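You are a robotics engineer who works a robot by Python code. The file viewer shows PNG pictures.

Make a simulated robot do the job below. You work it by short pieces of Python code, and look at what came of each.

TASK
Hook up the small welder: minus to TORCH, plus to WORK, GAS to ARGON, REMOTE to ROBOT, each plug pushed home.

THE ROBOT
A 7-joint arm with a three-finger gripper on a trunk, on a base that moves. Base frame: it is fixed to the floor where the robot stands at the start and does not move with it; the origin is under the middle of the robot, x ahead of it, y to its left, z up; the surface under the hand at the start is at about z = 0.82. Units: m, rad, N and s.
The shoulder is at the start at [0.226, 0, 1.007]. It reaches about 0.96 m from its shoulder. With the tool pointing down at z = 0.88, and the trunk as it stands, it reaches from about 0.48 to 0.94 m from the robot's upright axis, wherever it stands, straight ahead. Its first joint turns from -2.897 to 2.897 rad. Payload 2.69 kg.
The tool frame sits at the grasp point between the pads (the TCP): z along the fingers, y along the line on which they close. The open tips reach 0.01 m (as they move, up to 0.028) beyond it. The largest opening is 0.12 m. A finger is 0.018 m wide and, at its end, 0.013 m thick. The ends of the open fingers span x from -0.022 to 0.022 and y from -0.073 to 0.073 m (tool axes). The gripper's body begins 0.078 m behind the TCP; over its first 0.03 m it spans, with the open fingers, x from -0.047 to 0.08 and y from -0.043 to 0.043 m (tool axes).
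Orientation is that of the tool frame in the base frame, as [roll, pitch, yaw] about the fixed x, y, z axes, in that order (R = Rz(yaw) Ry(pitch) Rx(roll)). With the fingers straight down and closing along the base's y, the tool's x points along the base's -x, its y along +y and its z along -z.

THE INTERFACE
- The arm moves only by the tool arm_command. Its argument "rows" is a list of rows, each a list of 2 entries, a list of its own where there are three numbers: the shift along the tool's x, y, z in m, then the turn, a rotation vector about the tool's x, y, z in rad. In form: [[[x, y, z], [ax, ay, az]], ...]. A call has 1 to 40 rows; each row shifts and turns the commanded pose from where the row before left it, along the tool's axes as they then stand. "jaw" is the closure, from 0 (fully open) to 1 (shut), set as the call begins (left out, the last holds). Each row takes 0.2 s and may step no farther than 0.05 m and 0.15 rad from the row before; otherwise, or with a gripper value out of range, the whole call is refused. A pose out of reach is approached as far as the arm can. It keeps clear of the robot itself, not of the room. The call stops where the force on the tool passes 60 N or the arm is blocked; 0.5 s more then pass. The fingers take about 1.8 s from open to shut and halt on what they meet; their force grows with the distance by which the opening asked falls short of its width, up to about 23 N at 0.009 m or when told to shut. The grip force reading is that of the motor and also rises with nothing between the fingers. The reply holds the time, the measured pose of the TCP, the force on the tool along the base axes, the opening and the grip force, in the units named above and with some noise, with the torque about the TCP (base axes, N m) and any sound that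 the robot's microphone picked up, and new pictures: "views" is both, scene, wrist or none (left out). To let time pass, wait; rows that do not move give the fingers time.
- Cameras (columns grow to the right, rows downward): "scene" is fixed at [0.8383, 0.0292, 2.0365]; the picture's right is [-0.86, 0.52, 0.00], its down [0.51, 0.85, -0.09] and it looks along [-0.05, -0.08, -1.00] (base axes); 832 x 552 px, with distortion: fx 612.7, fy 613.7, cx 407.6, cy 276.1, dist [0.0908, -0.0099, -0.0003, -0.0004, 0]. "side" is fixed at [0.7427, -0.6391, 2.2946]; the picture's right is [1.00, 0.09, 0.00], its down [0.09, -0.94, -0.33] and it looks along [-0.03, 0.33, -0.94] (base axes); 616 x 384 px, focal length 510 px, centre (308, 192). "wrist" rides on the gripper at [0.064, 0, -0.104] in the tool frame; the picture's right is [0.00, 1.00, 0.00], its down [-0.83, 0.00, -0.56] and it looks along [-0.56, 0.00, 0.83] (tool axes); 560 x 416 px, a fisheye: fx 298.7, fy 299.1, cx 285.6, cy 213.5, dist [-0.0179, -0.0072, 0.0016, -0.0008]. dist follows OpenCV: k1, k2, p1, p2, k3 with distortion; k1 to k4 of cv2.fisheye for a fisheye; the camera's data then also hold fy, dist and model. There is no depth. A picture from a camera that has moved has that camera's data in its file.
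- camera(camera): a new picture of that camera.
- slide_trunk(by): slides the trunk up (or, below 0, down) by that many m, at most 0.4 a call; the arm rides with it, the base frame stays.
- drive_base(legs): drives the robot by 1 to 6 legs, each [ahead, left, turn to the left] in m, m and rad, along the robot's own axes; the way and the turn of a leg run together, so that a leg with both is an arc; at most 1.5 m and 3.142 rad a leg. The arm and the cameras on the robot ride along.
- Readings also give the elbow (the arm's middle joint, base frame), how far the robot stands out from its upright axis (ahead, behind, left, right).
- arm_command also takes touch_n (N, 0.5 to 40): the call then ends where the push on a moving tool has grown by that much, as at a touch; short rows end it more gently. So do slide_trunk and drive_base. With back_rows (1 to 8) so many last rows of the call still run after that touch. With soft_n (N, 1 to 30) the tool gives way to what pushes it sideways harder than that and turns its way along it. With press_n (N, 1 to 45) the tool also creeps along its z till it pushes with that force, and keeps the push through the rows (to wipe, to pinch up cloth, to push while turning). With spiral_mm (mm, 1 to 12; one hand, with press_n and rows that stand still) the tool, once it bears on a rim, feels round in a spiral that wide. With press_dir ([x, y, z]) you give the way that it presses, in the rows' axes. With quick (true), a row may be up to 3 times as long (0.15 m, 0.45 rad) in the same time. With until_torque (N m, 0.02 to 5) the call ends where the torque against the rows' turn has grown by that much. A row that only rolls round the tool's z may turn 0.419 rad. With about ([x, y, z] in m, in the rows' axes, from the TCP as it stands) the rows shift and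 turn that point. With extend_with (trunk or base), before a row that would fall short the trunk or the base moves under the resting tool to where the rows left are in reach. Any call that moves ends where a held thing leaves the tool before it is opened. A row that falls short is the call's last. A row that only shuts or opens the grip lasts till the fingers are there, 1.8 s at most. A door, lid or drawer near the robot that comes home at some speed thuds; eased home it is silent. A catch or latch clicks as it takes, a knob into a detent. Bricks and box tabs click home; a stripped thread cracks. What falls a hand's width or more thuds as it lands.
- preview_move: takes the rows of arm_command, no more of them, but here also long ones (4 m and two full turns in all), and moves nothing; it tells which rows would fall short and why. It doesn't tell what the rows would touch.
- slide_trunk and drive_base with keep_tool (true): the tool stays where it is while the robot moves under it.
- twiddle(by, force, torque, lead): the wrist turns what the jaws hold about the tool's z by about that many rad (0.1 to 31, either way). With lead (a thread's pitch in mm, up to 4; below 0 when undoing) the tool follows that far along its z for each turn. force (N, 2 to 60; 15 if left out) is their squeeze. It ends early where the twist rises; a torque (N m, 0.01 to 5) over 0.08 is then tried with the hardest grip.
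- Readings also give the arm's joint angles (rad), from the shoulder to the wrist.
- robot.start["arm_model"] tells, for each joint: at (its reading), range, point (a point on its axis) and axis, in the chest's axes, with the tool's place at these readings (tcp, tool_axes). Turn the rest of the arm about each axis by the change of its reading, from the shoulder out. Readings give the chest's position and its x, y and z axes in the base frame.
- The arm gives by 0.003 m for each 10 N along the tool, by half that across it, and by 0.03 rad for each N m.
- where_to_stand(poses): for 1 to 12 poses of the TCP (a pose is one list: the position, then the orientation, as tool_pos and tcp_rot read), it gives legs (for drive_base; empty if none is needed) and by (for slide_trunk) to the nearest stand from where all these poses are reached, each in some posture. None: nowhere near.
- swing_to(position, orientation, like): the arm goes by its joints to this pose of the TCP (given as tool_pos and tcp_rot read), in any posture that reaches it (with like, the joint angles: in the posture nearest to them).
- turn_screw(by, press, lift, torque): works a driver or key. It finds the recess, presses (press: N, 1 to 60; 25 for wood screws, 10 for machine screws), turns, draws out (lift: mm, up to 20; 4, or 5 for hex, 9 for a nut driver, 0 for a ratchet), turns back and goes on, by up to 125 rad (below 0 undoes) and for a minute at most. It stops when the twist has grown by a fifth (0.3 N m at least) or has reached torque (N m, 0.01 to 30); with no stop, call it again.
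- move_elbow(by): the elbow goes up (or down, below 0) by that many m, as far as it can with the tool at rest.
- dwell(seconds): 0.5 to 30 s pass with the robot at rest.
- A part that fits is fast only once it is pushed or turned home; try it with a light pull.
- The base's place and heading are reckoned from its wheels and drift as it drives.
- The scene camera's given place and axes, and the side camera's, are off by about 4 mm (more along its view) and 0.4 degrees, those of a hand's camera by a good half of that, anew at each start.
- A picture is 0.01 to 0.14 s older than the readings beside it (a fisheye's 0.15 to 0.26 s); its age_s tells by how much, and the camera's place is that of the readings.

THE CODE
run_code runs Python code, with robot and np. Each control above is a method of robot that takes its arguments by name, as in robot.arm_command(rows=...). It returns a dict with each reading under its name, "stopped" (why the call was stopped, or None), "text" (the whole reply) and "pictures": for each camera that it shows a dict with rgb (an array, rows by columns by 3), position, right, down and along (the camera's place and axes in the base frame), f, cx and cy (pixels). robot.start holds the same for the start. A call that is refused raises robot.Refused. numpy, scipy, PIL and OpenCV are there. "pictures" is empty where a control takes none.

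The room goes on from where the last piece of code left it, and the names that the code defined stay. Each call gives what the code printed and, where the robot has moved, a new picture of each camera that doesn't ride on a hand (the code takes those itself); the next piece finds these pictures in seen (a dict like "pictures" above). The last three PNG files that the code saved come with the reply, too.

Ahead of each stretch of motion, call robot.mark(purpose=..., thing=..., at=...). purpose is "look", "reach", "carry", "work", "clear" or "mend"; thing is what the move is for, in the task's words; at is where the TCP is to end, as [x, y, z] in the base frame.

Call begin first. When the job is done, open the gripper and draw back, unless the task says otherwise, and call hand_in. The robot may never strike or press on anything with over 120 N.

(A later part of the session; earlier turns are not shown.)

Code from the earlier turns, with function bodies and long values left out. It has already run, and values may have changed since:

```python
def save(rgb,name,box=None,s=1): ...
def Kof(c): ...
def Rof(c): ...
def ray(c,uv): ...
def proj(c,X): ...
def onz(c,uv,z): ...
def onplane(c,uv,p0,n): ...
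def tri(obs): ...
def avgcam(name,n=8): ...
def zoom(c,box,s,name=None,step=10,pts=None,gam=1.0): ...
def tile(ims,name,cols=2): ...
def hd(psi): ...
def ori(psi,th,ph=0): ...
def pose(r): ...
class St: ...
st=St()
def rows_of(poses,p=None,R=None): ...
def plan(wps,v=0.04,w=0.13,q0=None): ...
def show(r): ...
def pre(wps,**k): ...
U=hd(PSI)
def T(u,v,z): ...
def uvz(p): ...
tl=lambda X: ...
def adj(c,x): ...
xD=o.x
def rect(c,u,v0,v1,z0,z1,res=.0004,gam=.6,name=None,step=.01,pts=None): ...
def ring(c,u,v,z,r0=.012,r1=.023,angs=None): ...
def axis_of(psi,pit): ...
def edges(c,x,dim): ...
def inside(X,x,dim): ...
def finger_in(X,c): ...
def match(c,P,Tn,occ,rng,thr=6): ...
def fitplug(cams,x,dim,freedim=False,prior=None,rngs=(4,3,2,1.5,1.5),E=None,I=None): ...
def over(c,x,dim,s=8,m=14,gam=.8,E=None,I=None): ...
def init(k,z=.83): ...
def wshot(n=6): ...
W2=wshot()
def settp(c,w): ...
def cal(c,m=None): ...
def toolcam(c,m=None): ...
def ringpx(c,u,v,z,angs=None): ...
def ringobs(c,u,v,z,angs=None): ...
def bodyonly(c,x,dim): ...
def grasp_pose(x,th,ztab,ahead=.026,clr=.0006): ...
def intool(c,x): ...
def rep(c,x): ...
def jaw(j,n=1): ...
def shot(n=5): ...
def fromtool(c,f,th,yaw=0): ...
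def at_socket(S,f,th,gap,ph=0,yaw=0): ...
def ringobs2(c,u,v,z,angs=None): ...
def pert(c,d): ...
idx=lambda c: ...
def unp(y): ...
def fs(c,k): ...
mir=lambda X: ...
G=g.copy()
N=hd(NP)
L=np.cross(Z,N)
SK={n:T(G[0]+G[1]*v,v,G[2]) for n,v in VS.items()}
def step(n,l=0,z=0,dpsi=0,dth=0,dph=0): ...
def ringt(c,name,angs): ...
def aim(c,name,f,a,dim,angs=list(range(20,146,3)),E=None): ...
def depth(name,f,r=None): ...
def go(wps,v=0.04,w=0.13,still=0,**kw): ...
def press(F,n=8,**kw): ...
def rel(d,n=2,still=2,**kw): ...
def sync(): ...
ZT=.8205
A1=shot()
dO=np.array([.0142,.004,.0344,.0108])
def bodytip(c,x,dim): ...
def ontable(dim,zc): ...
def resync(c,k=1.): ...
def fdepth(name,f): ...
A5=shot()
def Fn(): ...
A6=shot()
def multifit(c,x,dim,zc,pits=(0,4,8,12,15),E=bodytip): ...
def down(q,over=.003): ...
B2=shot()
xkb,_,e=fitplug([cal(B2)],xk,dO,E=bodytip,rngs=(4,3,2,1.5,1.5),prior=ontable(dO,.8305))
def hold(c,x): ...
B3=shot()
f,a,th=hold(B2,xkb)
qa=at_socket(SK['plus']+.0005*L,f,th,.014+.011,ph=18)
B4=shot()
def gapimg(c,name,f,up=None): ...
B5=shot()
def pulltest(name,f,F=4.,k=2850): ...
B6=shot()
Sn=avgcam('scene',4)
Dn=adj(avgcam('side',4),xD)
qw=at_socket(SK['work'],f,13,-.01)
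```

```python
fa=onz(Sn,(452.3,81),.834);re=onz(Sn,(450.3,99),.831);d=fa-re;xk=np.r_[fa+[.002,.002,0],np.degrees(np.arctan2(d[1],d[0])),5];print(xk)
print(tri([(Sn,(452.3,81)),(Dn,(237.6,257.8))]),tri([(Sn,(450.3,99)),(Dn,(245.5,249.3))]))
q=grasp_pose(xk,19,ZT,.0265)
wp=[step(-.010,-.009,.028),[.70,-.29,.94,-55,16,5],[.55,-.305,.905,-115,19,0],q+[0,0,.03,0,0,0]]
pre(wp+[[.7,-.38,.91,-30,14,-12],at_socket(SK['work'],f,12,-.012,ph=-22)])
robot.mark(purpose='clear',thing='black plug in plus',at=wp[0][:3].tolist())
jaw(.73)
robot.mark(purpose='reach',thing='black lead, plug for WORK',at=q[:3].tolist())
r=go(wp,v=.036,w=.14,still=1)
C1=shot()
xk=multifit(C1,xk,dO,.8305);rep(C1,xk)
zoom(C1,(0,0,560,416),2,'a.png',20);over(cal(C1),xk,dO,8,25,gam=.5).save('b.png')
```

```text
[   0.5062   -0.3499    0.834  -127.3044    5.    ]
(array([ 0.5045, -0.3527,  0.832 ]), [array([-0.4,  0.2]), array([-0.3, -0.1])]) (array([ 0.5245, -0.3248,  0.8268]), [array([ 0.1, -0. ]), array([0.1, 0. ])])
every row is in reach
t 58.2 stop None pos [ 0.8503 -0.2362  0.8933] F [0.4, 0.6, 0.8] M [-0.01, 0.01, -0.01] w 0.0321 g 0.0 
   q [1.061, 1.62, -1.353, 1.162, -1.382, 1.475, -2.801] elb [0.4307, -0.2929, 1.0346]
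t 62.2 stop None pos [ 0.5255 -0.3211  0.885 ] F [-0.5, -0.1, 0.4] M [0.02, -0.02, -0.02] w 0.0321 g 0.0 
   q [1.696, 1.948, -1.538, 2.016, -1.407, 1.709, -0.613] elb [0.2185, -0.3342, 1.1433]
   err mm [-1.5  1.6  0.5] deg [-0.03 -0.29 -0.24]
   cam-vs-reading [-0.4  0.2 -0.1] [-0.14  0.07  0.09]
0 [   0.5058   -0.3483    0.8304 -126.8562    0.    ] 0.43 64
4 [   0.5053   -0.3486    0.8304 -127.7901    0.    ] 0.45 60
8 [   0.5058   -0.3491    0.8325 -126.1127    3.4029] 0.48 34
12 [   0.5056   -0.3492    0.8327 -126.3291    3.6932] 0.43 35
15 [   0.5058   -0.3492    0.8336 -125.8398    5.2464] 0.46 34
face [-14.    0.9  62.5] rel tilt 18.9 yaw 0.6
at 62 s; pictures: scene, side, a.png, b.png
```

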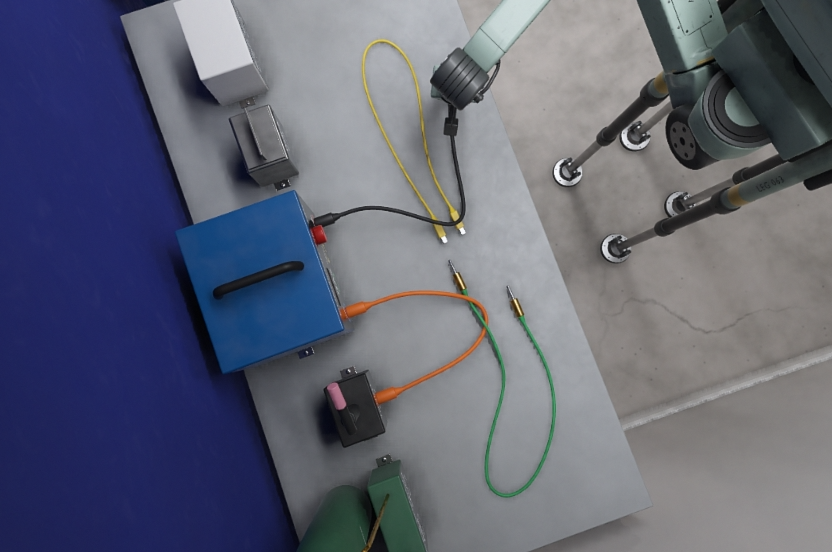

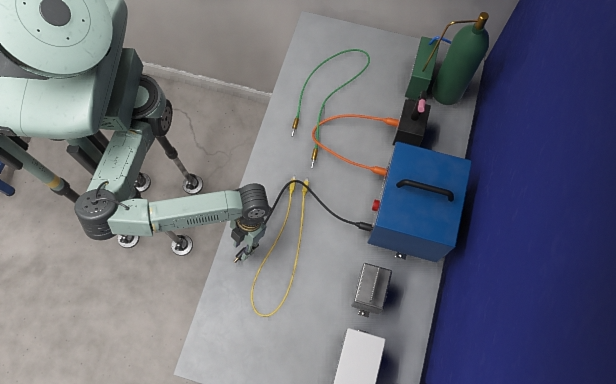

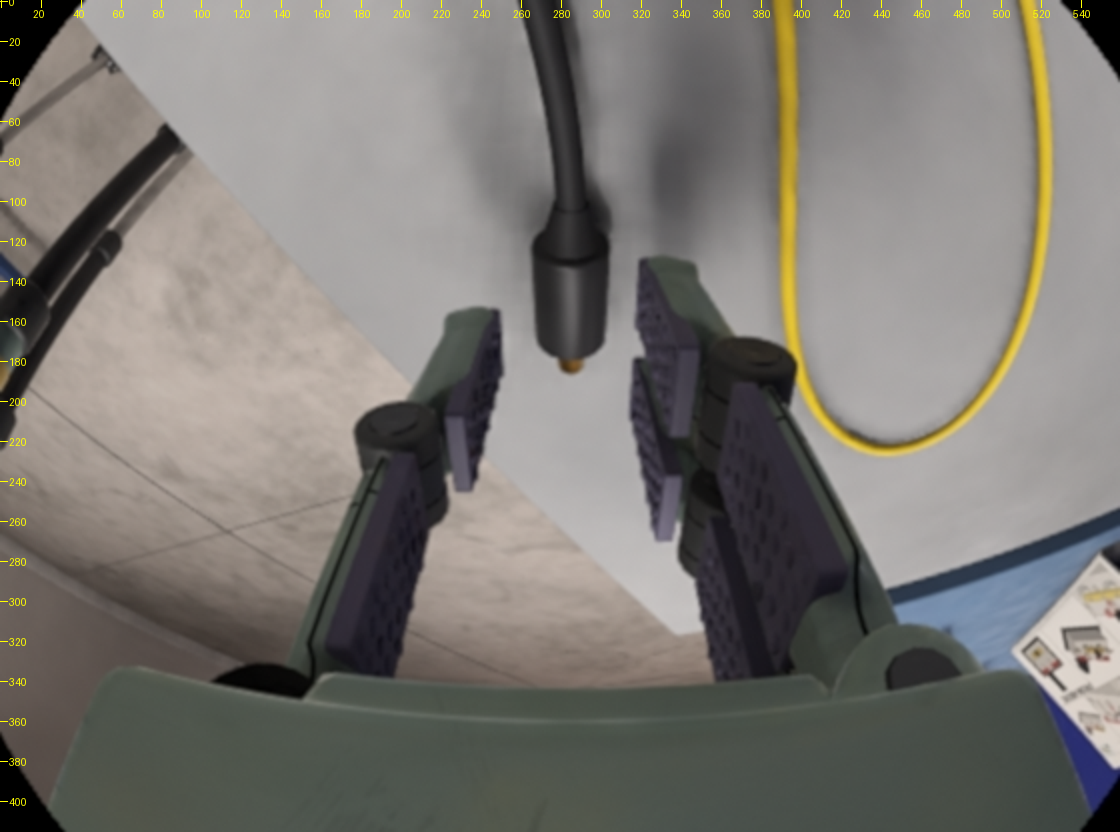

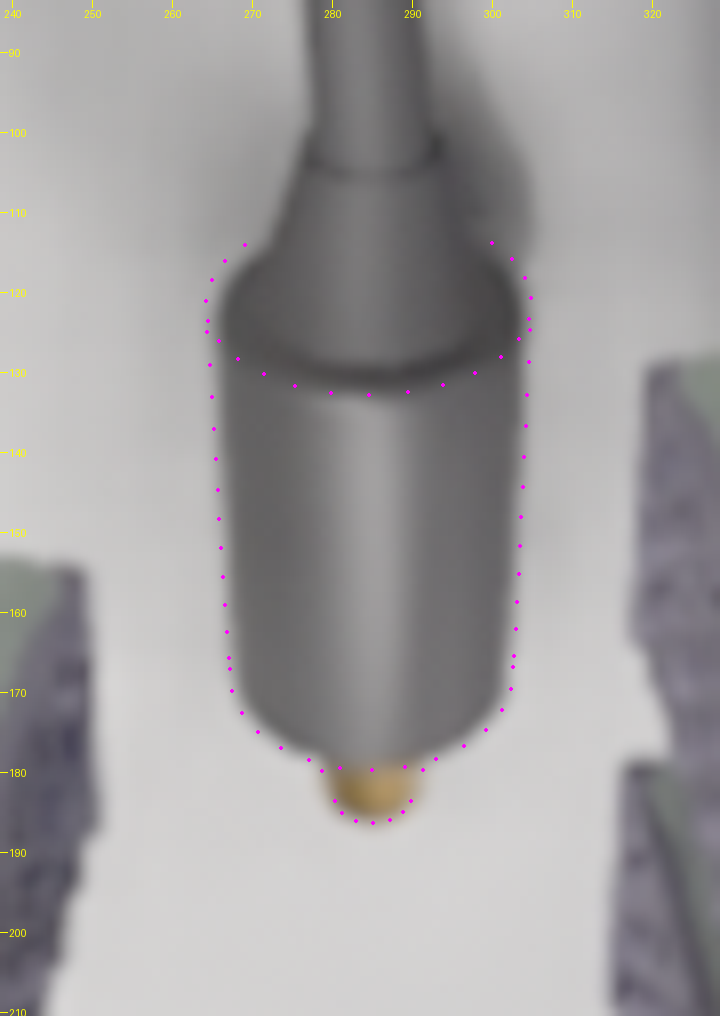

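```python
resync(C1,.7);q=grasp_pose(xk,12.5,ZT,.0268,0)
def down(q,over=.003):
    go([q+[0,0,.02,0,0,0],q+[0,0,.0035,0,0,0]],v=.014,w=.09)
    return go([q+[0,0,-over,0,0,0]],v=.002,touch_n=2.5)
r=down(q)
C2=shot();dK=np.array([.0142,.004,.0342,.0104])
xkb,_,e=fitplug([cal(C2)],xk,dK,E=bodytip,rngs=(4,3,2,1.5,1.5),prior=ontable(dO,.8308));print(xkb,e);rep(C2,xkb)
f,a,th=hold(C2,xkb)
if -.029<f[0]<-.0245:
    jaw(1);C3=shot()
    tile([over(cal(C2),xkb,dK,7,30,gam=.5),over(cal(C3),fromtool(C3,f,th),dK,7,30,gam=.5)],'b.png')
```

```text
t 63.5 stop None pos [ 0.5255 -0.322   0.8573] F [0.5, 0.0, -0.1] M [0.0, -0.01, 0.0] w 0.0321 g 0.1 
   q [1.747, 1.871, -1.545, 2.028, -1.421, 1.634, -0.654] elb [0.2001, -0.3442, 1.1155]
   err mm [0.7 0.9 1.4] deg [ 0.17 -0.17 -0.2 ]
t 65.0 stop stopped in row 5: the force on the tool changed by as much as was asked; the commanded pose now lies on the row's line, as far along as the tool got pos [ 0.5257 -0.3219  0.8523] F [-0.5, 0.1, 1.5] M [0.02, 0.01, 0.06] w 0.0321 g 0.1 
   q [1.747, 1.866, -1.552, 2.03, -1.428, 1.628, -0.653] elb [0.2012, -0.3438, 1.1131]
   err mm [0.9 1.  0. ] deg [ 0.17 -0.17 -0.2 ]
   cam-vs-reading [-0.8 -0.1  0.7] [-0.04 -0.08  0.08]
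[   0.5073   -0.3481    0.831  -126.1695    0.1903] 0.25
face [-26.4   1.4  27.9] rel tilt 12.1 yaw 0.8
t 65.7 stop None pos [ 0.5258 -0.322   0.8523] F [-0.6, 0.5, -0.1] M [-0.01, -0.05, 0.0] w 0.0222 g 22.5 
   q [1.747, 1.866, -1.552, 2.03, -1.428, 1.628, -0.653] elb [0.2012, -0.3438, 1.1131]
   cam-vs-reading [-0.9  0.   0.6] [-0.09  0.02 -0.05]
at 66 s; pictures: scene, side, b.png
```

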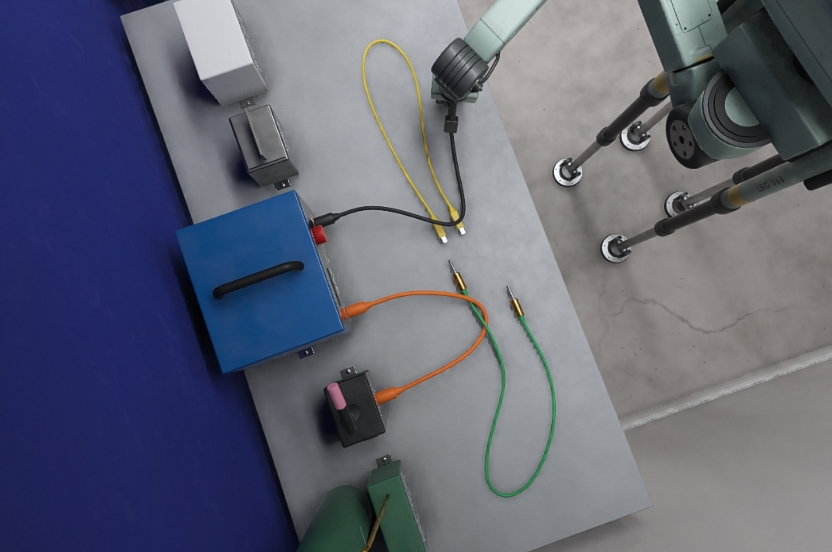

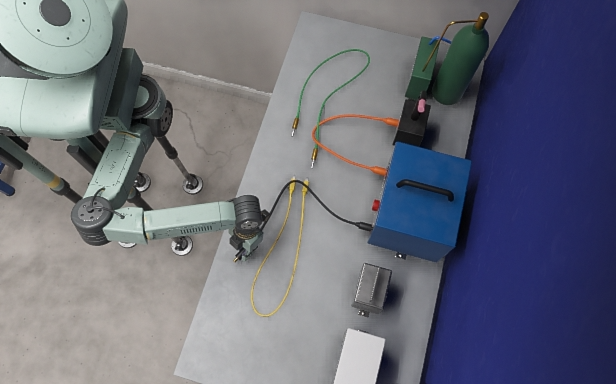

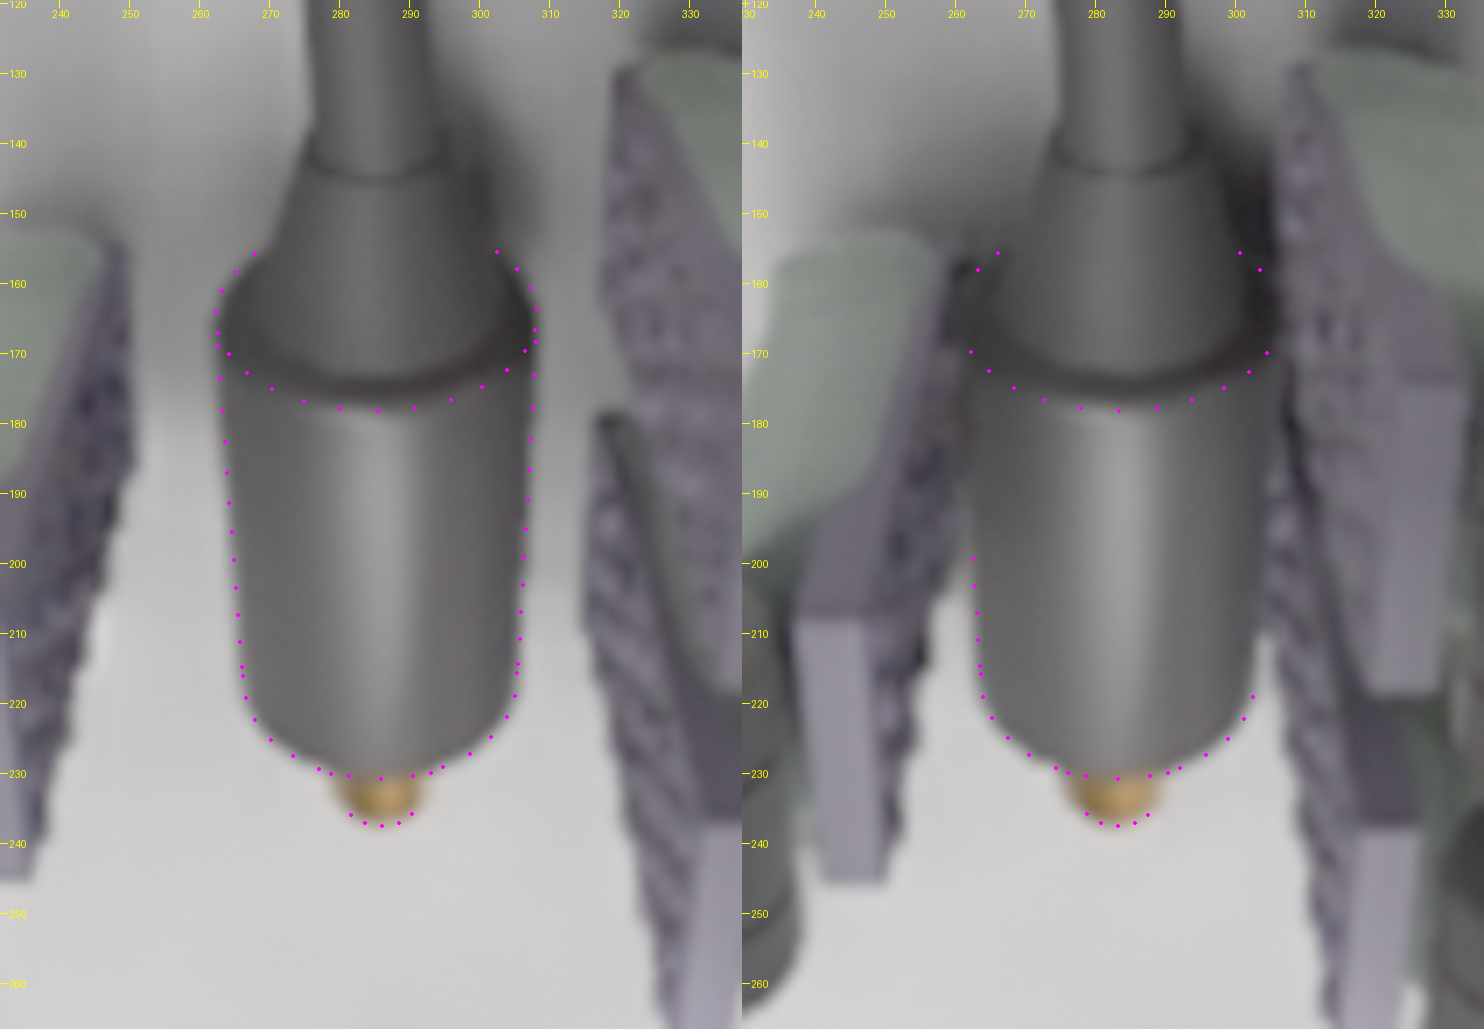

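```python
resync(C3,.7)
qa=at_socket(SK['work']+.0008*L,f,th,.014+.011,ph=-22);print(qa)
wp=[[.528,-.326,.885,-120,12.5],[.61,-.38,.915,-62,12.3,-6],[.73,-.372,.90,-16,th,-19],qa]
pre(wp+[at_socket(SK['work'],f,th,-.01,ph=-22)])
robot.mark(purpose='carry',thing='black lead, plug for WORK',at=qa[:3].tolist())
r=go(wp,v=.03,w=.13,still=1)
C4=shot();aim(C4,'work',f,a,dO,list(range(-50,125,3)))
zoom(C4,(0,0,560,416),2.4,'b.png',20)
```

```text
[  0.7984  -0.3844   0.8892 -10.8     12.0633 -22.    ]
every row is in reach
t 70.3 stop None pos [ 0.7976 -0.3839  0.8884] F [0.9, -0.3, -0.3] M [-0.05, -0.03, -0.03] w 0.0222 g 23.4 
   q [1.14, 1.817, -1.649, 1.281, -1.744, 1.484, -2.843] elb [0.4049, -0.3032, 1.0939]
   err mm [-0.8  0.5 -0.8] deg [-0.24 -0.26  0.02]
   cam-vs-reading [ 2.  -0.7  0.1] [0.1  0.15 0.  ]
socket-tip: map [10.6 -1.   0.6] ring on plane [10.6  1.2  1.3] ring by size [13.2  0.5 -0.6] 43 0.05
axis [-10.7823   0.2208]
at 70 s; pictures: scene, side, a.png, b.png
```

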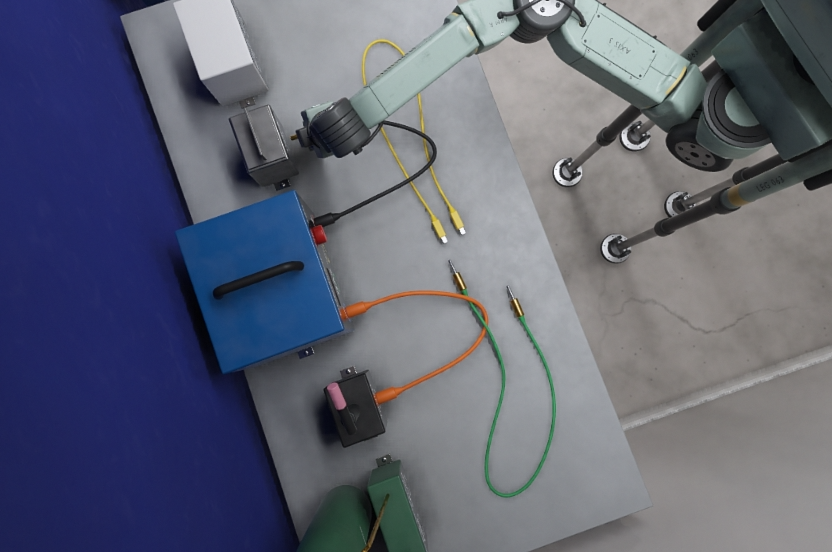

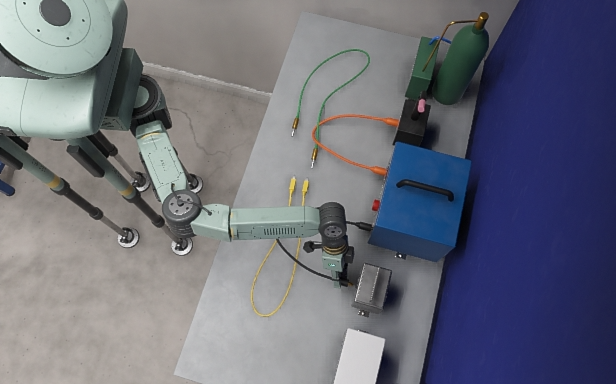

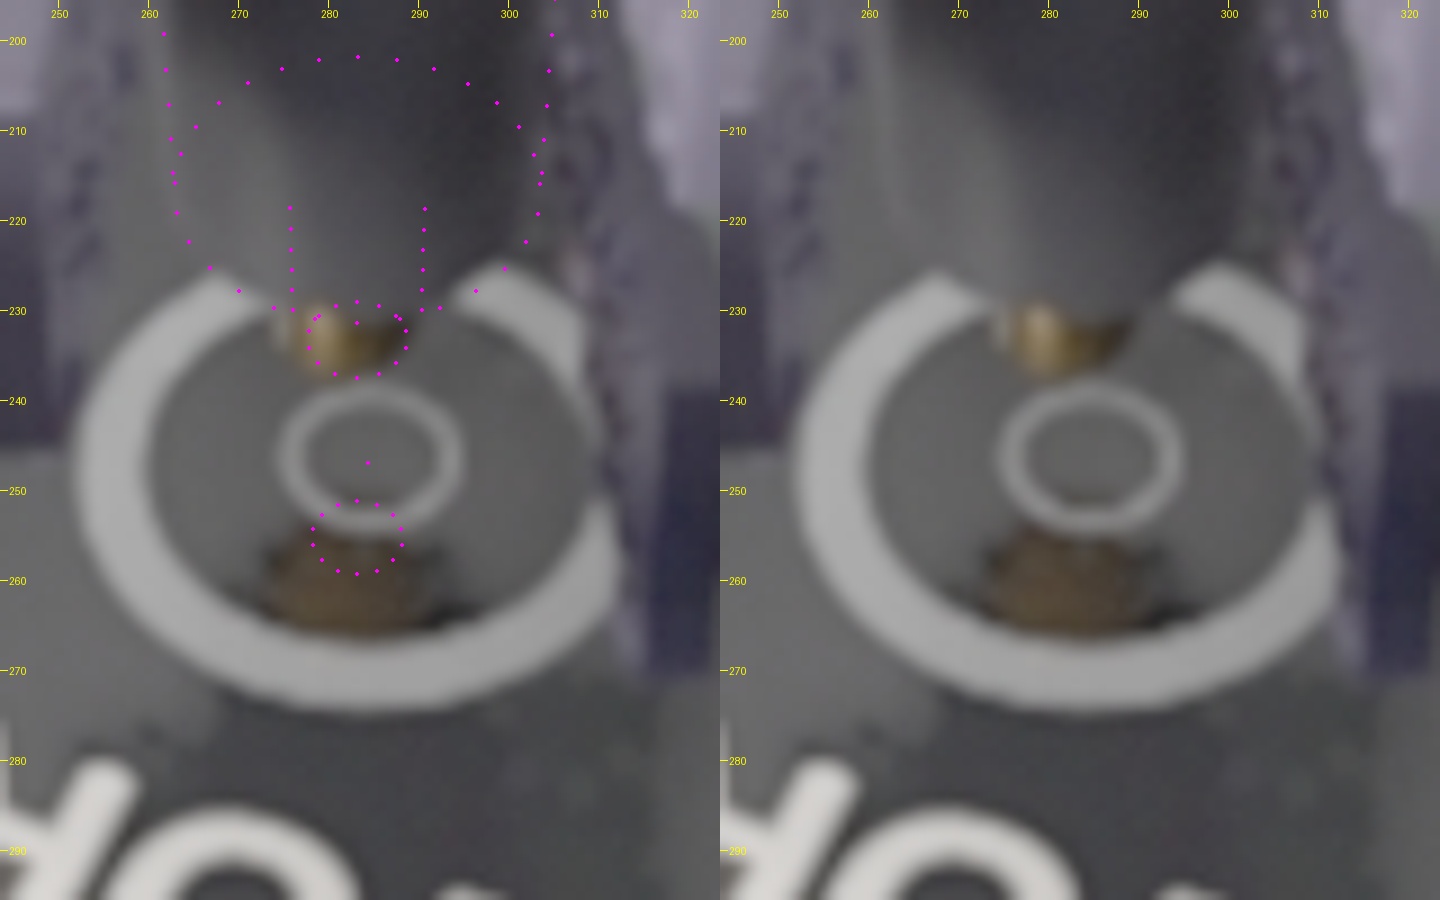

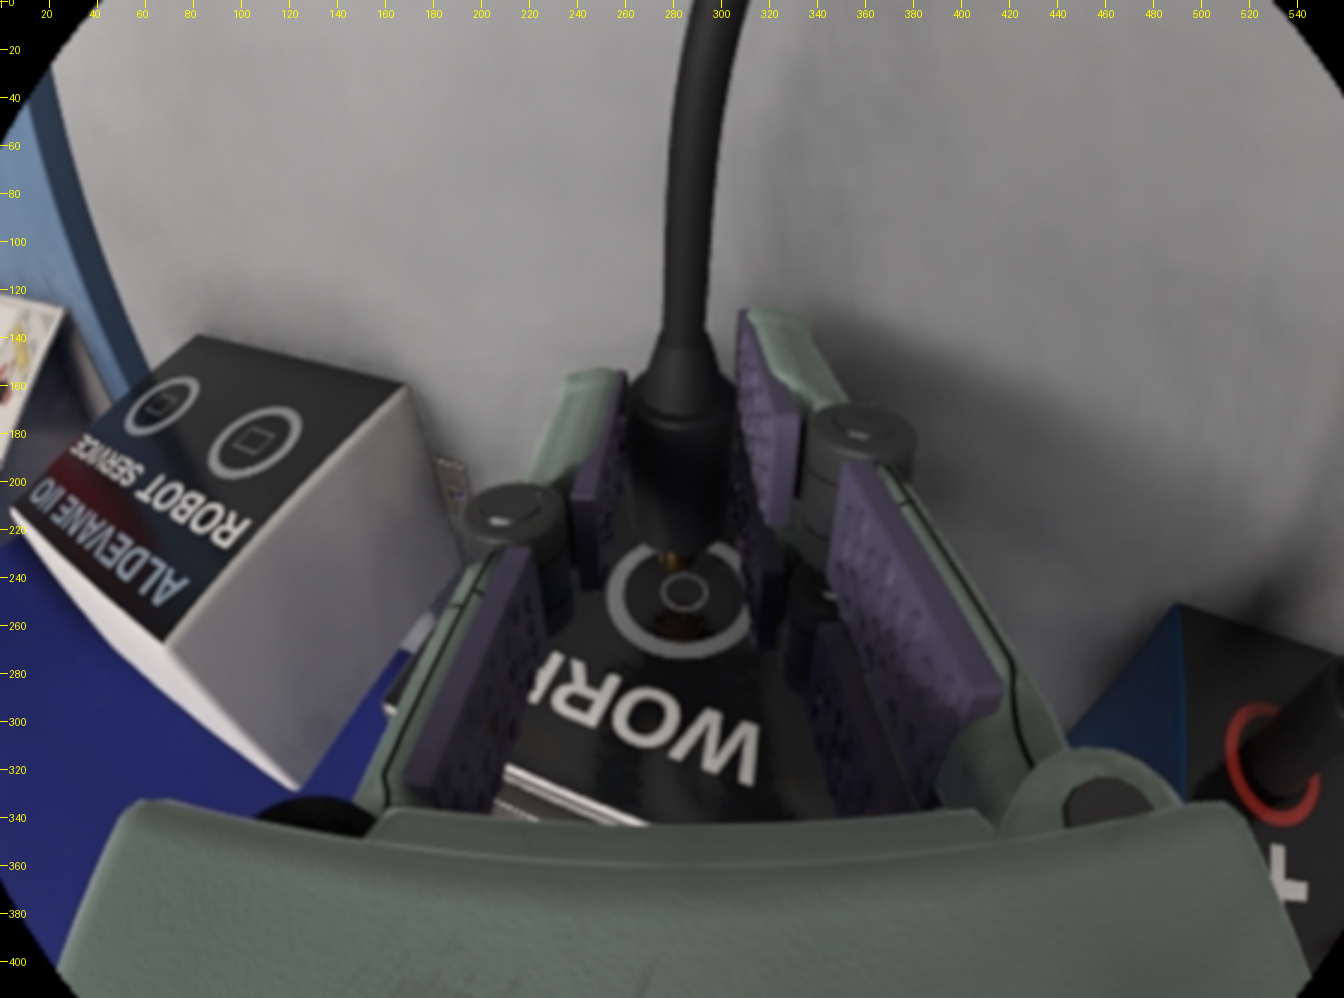

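```python
a_=uvz(onplane(cal(C4),(105,183),T(.9143,0,0),U));xr=ring(cal(C4),.9143,a_[1],a_[2]);print('robot',xr);SK['robot']=T(.9143,xr[0][0]-.001,.869)
robot.mark(purpose='work',thing='black plug into WORK',at=step(.025)[:3].tolist())
r=go([step(.007,.0016,.0009),step(.020,.0016,.0009)],v=.003,touch_n=7);depth('work',f)
if fdepth('work',f)>-.0115:
    r=press(25,9);depth('work',f)
C5=shot();gapimg(C5,'work',f);over(cal(C5),fromtool(C5,f,th),dO,6,50,gam=.5).save('b.png')
rect(cal(C4),.9143,-.51,-.35,.815,.96,.0002,name='a.png')
```

```text
robot (array([-0.3947,  0.8695,  0.0169]), 72, 0.03)
t 72.5 stop stopped in row 9: the force on the tool changed by as much as was asked; the commanded pose now lies on the row's line, as far along as the tool got pos [ 0.8154 -0.3855  0.8899] F [2.8, 0.1, -0.6] M [0.02, -0.07, -0.01] w 0.0222 g 23.4 
   q [1.087, 1.81, -1.656, 1.194, -1.742, 1.48, -2.88] elb [0.4225, -0.2938, 1.0916]
   err mm [ 0.1  0.2 -0.2] deg [-0.01 -0.17  0.12]
   face-socket (n,l,z) mm [-8.1  3.   0.8] F(n,l,z) [ 2.7  0.6 -0.6] ["stopped in row 9: the force on the tool changed by as much as was asked; the commanded pose now lies on the row's line, as far along as the tool got"]
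t 74.5 stop None pos [ 0.8238 -0.3881  0.8912] F [-24.0, 10.5, 0.5] M [0.24, 0.45, 0.01] w 0.0222 g 23.2 
   q [1.033, 1.801, -1.667, 1.103, -1.731, 1.499, -2.925] elb [0.4372, -0.2851, 1.0864]
   face-socket (n,l,z) mm [0.1 2.  1.2] F(n,l,z) [-25.5   5.8   0.5] ['mean force: [-14.81, 6.86, 0.07]', 'heard: snap']
   cam-vs-reading [-1.   0.2 -0.8] [ 0.07  0.06 -0.06]
   gap by picture mm 0.52 28 0.03
at 75 s; pictures: scene, side, b.png, a.png
```

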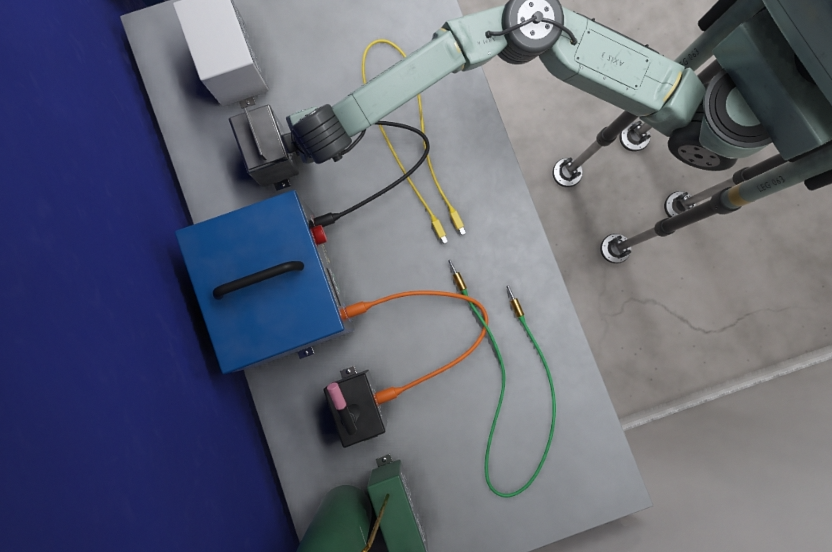

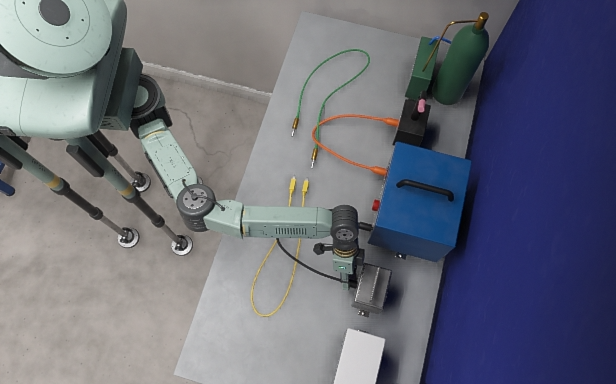

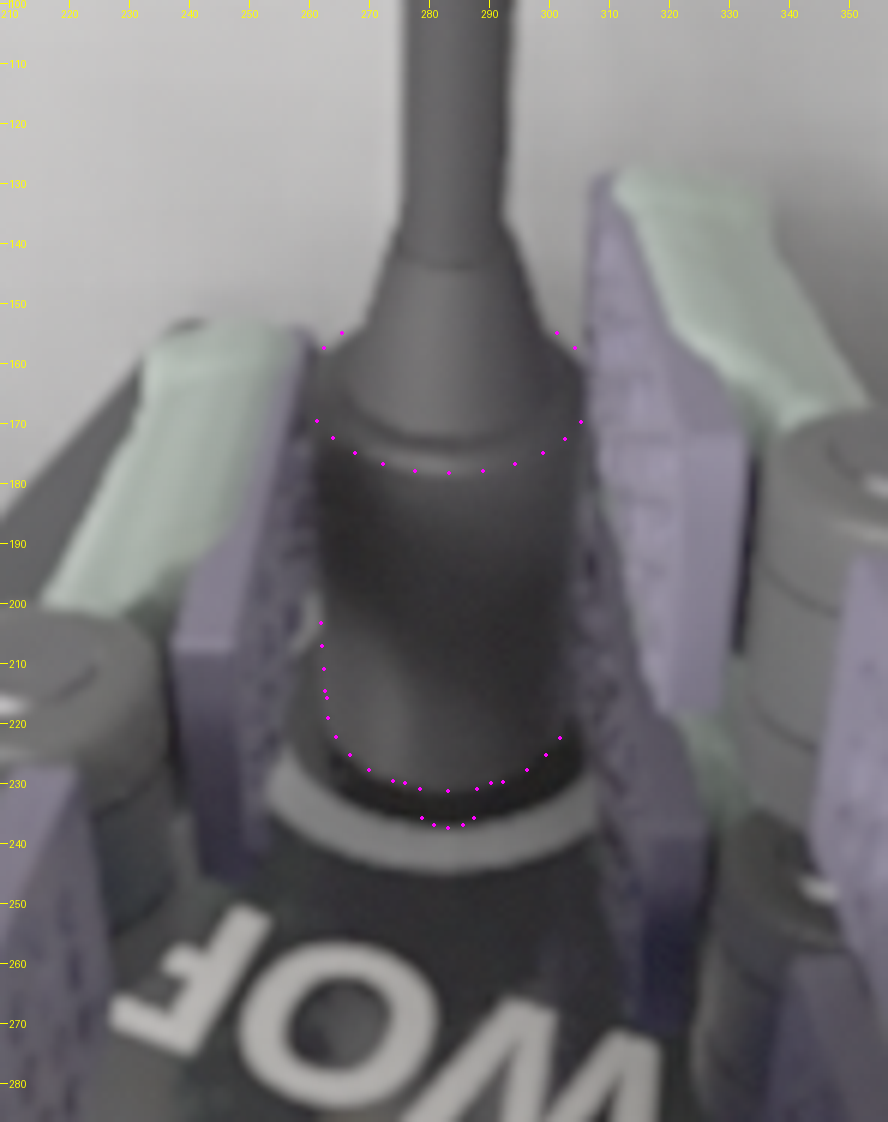

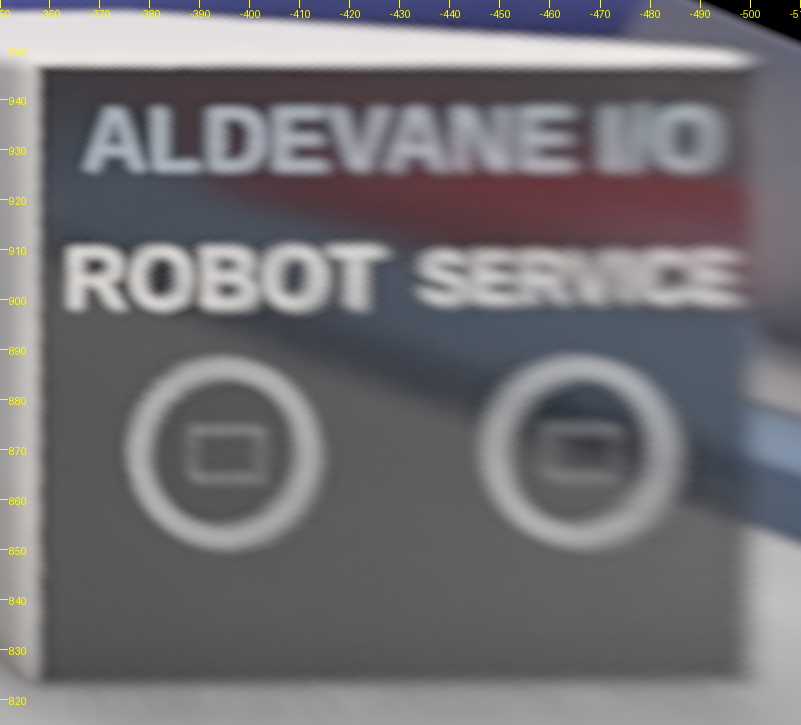

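```python
pulltest('work',f,k=2750)
C6=shot();gapimg(C6,'work',f);sync()
Sn=avgcam('scene',6);Dn=adj(avgcam('side',6),xD)
tile([zoom(Sn,(430,245,535,355),8,gam=.8),zoom(Dn,(285,105,345,180),11,gam=.8)],'a.png')
```

```text
t 75.8 stop None pos [ 0.8214 -0.3871  0.8887] F [6.1, -2.3, -0.5] M [0.0, -0.01, -0.02] w 0.0222 g 23.4 
   q [1.061, 1.808, -1.665, 1.157, -1.745, 1.477, -2.887] elb [0.4277, -0.2902, 1.09]
   face-socket (n,l,z) mm [-1.9  2.3 -0.4] F(n,l,z) [ 6.4 -1.1 -0.5] ['mean force: [5.82, -1.53, -0.19]']
   cam-vs-reading [ 0.6 -0.7  0.1] [0.18 0.13 0.05]
   gap by picture mm 0.93 29 0.03
at 76 s; pictures: scene, side, a.png
```

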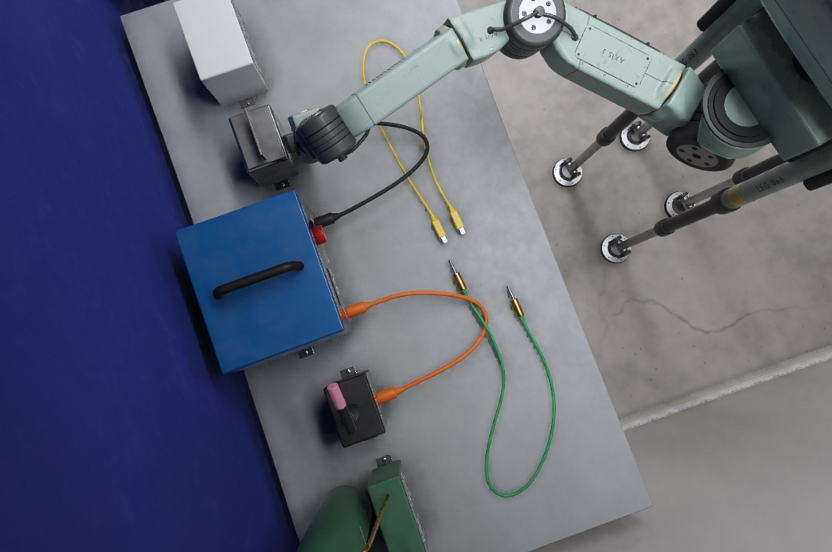

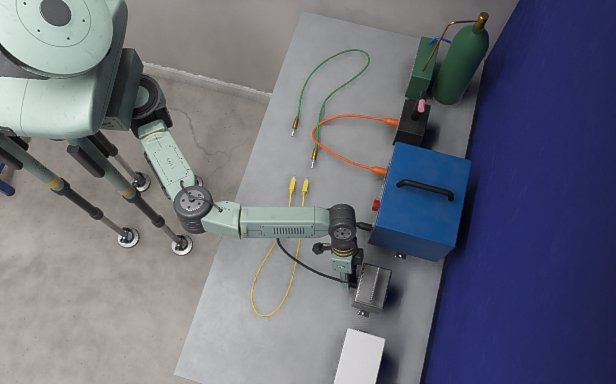

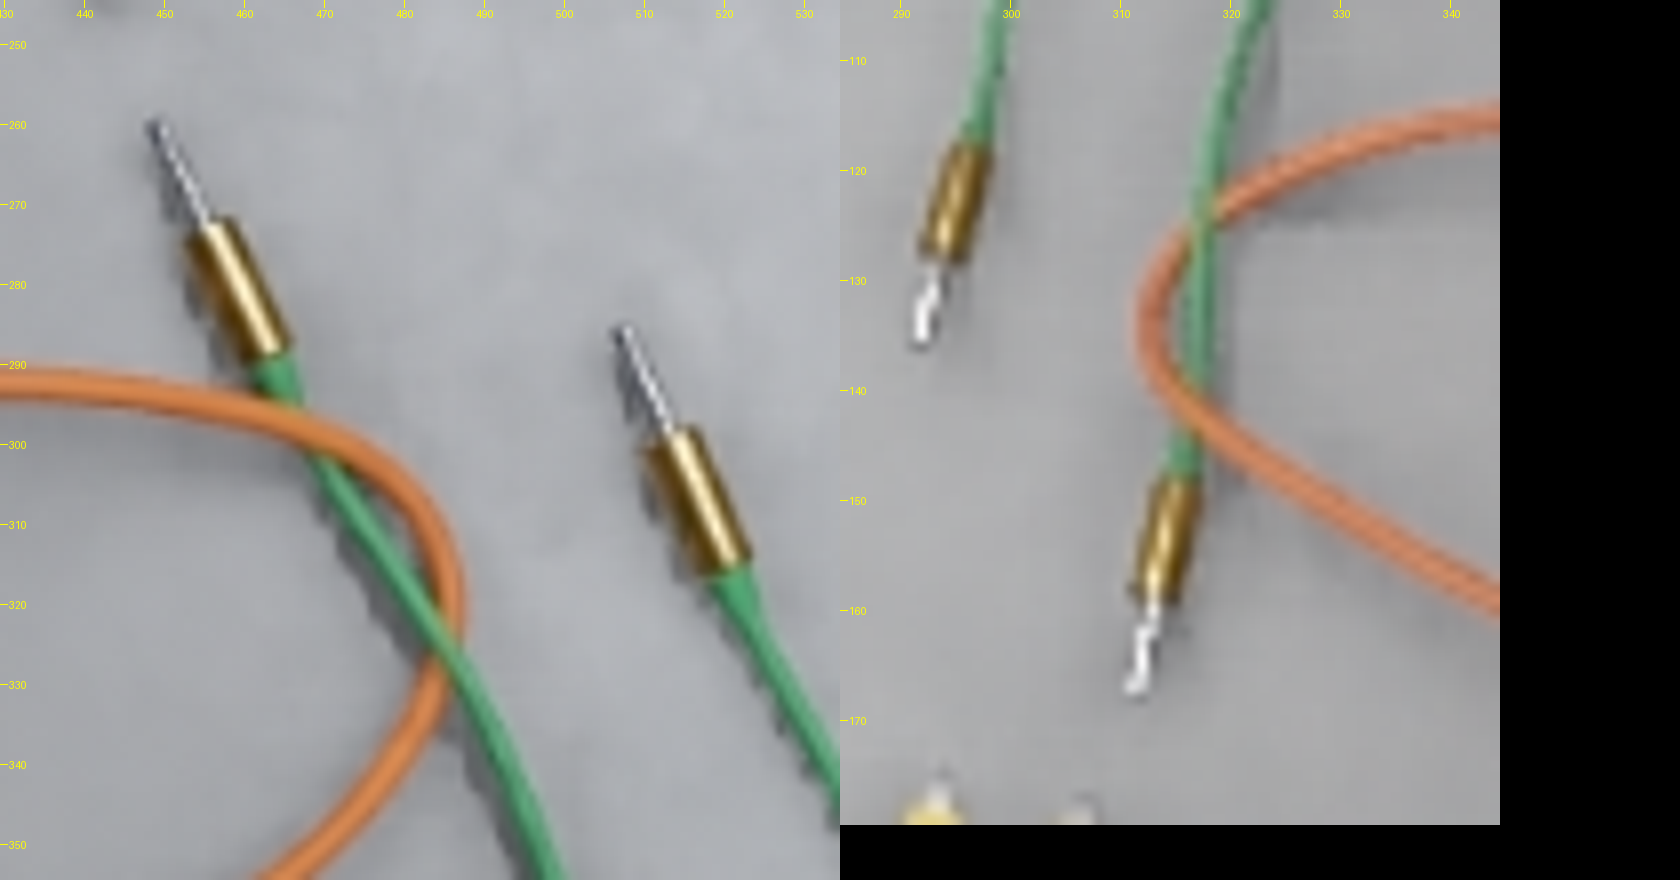

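```python
def prof(c,u0=278,u1=289,v0=222,v1=252):
    g=np.asarray(c['rgb'])[v0:v1,u0:u1].max(2).mean(1);w=np.maximum(g-(g.max()+g[-3:].mean())/2,0);return (w*np.arange(v0,v1)).sum()/w.sum()
print(prof(C5,v0=232),prof(C6,v0=232),prof(B5,v0=228),prof(B6,v0=228),prof(A5,v0=231),prof(A6,v0=231))
def from_scene(S,tip,face,rear,z):
    t=onz(S,tip,z);fa=onz(S,face,z);re=onz(S,rear,z);d=t-re;return np.r_[fa,np.degrees(np.arctan2(d[1],d[0])),0]
xg=from_scene(Sn,(448.6,259.4),(455.6,272.8),(463.2,289),.828);print(xg)
xg2=from_scene(Sn,(507,285),(513.3,299),(520.3,315.5),.828);print(xg2)
tile([zoom(C5,(240,150,330,290),7,gam=.5),zoom(C6,(240,150,330,290),7,gam=.5)],'a.png')
c=cal(A1);x0=np.r_[onz(c,(103,103),.828),-104,0]
tile([zoom(A1,(75,10,155,150),7,gam=.8),zoom(W2,(20,85,110,200),8,gam=.8)],'b.png')
```

```text
241.1092613386711 242.1269472838459 236.80560859188543 236.93416889754195 238.56947061846842 239.23845733041574
[  0.6984  -0.0189   0.828  -95.169    0.    ]
[  0.6282   0.0837   0.828  -98.3203   0.    ]
at 76 s; pictures: a.png, b.png
```

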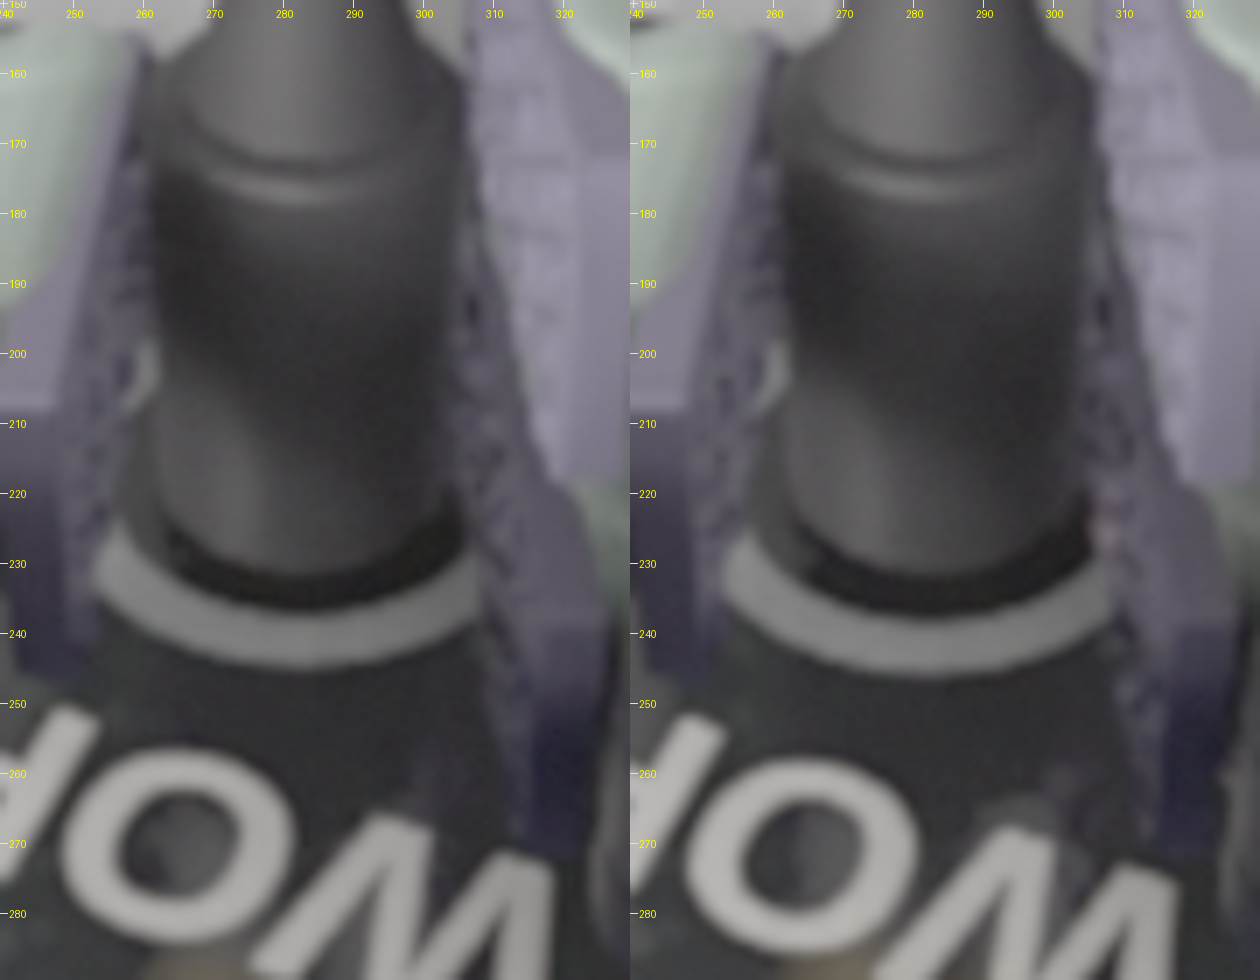

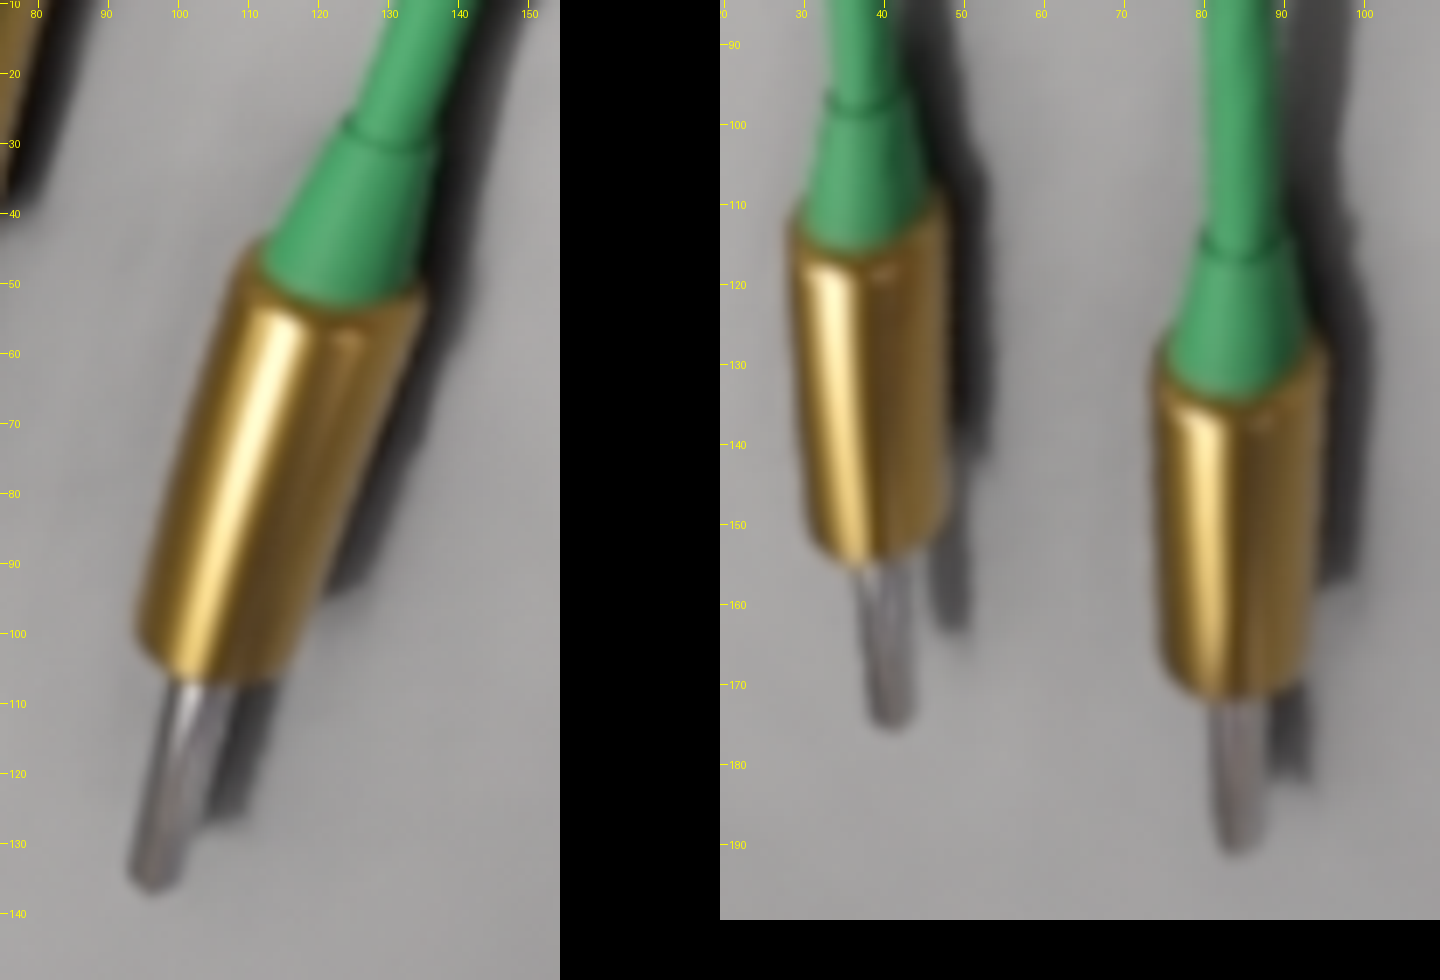

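```python
q=grasp_pose(xg,12.5,ZT,.027,0);qpre=q+np.r_[.027*hd(xg[3]),0,0,0]+[0,0,.03,0,0,0]
wp=[step(-.010,.011,.028),[.74,-.22,.94,-50,12.5,-8],[.70,-.05,.905,-90,12.5,0],qpre]
robot.mark(purpose='clear',thing='black plug in WORK',at=wp[0][:3].tolist())
jaw(.745)
robot.mark(purpose='reach',thing='green hose, plug for GAS',at=q[:3].tolist())
r=go(wp,v=.036,w=.14,still=1)
E1=shot();dG=np.array([.030,.003,.0355,.0073])
xg1,dd_,e=fitplug([cal(E1)],xg,dG,E=bodytip,rngs=(6,4,3,2,1.5),prior=ontable(dG,.8275));print(xg1,e);rep(E1,xg1)
zoom(E1,(0,0,560,416),2,'a.png',20);over(cal(E1),xg1,dG,7,40,gam=.7).save('b.png')
```

```text
t 76.8 stop None pos [ 0.8216 -0.3871  0.8889] F [0.1, 0.5, -0.3] M [0.0, -0.02, -0.02] w 0.031 g 0.1 
   q [1.058, 1.806, -1.665, 1.15, -1.745, 1.478, -2.89] elb [0.4306, -0.2873, 1.0872]
t 80.2 stop None pos [ 0.6978 -0.0158  0.8839] F [0.2, 0.2, 0.6] M [-0.02, 0.0, 0.01] w 0.031 g 0.0 
   q [0.878, 1.936, -1.576, 1.85, -1.332, 1.66, -0.524] elb [0.4659, -0.2358, 1.1372]
   err mm [-1.1 -2.3  1.5] deg [-0.28 -0.06 -0.13]
   cam-vs-reading [ 0.6  1.8 -0.3] [ 0.05 -0.02 -0.02]
[  0.699   -0.0165   0.8275 -96.222   -0.9374] 0.32
face [11.   0.9 55.2] rel tilt 13.7 yaw -0.9
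at 80 s; pictures: scene, side, a.png, b.png
```

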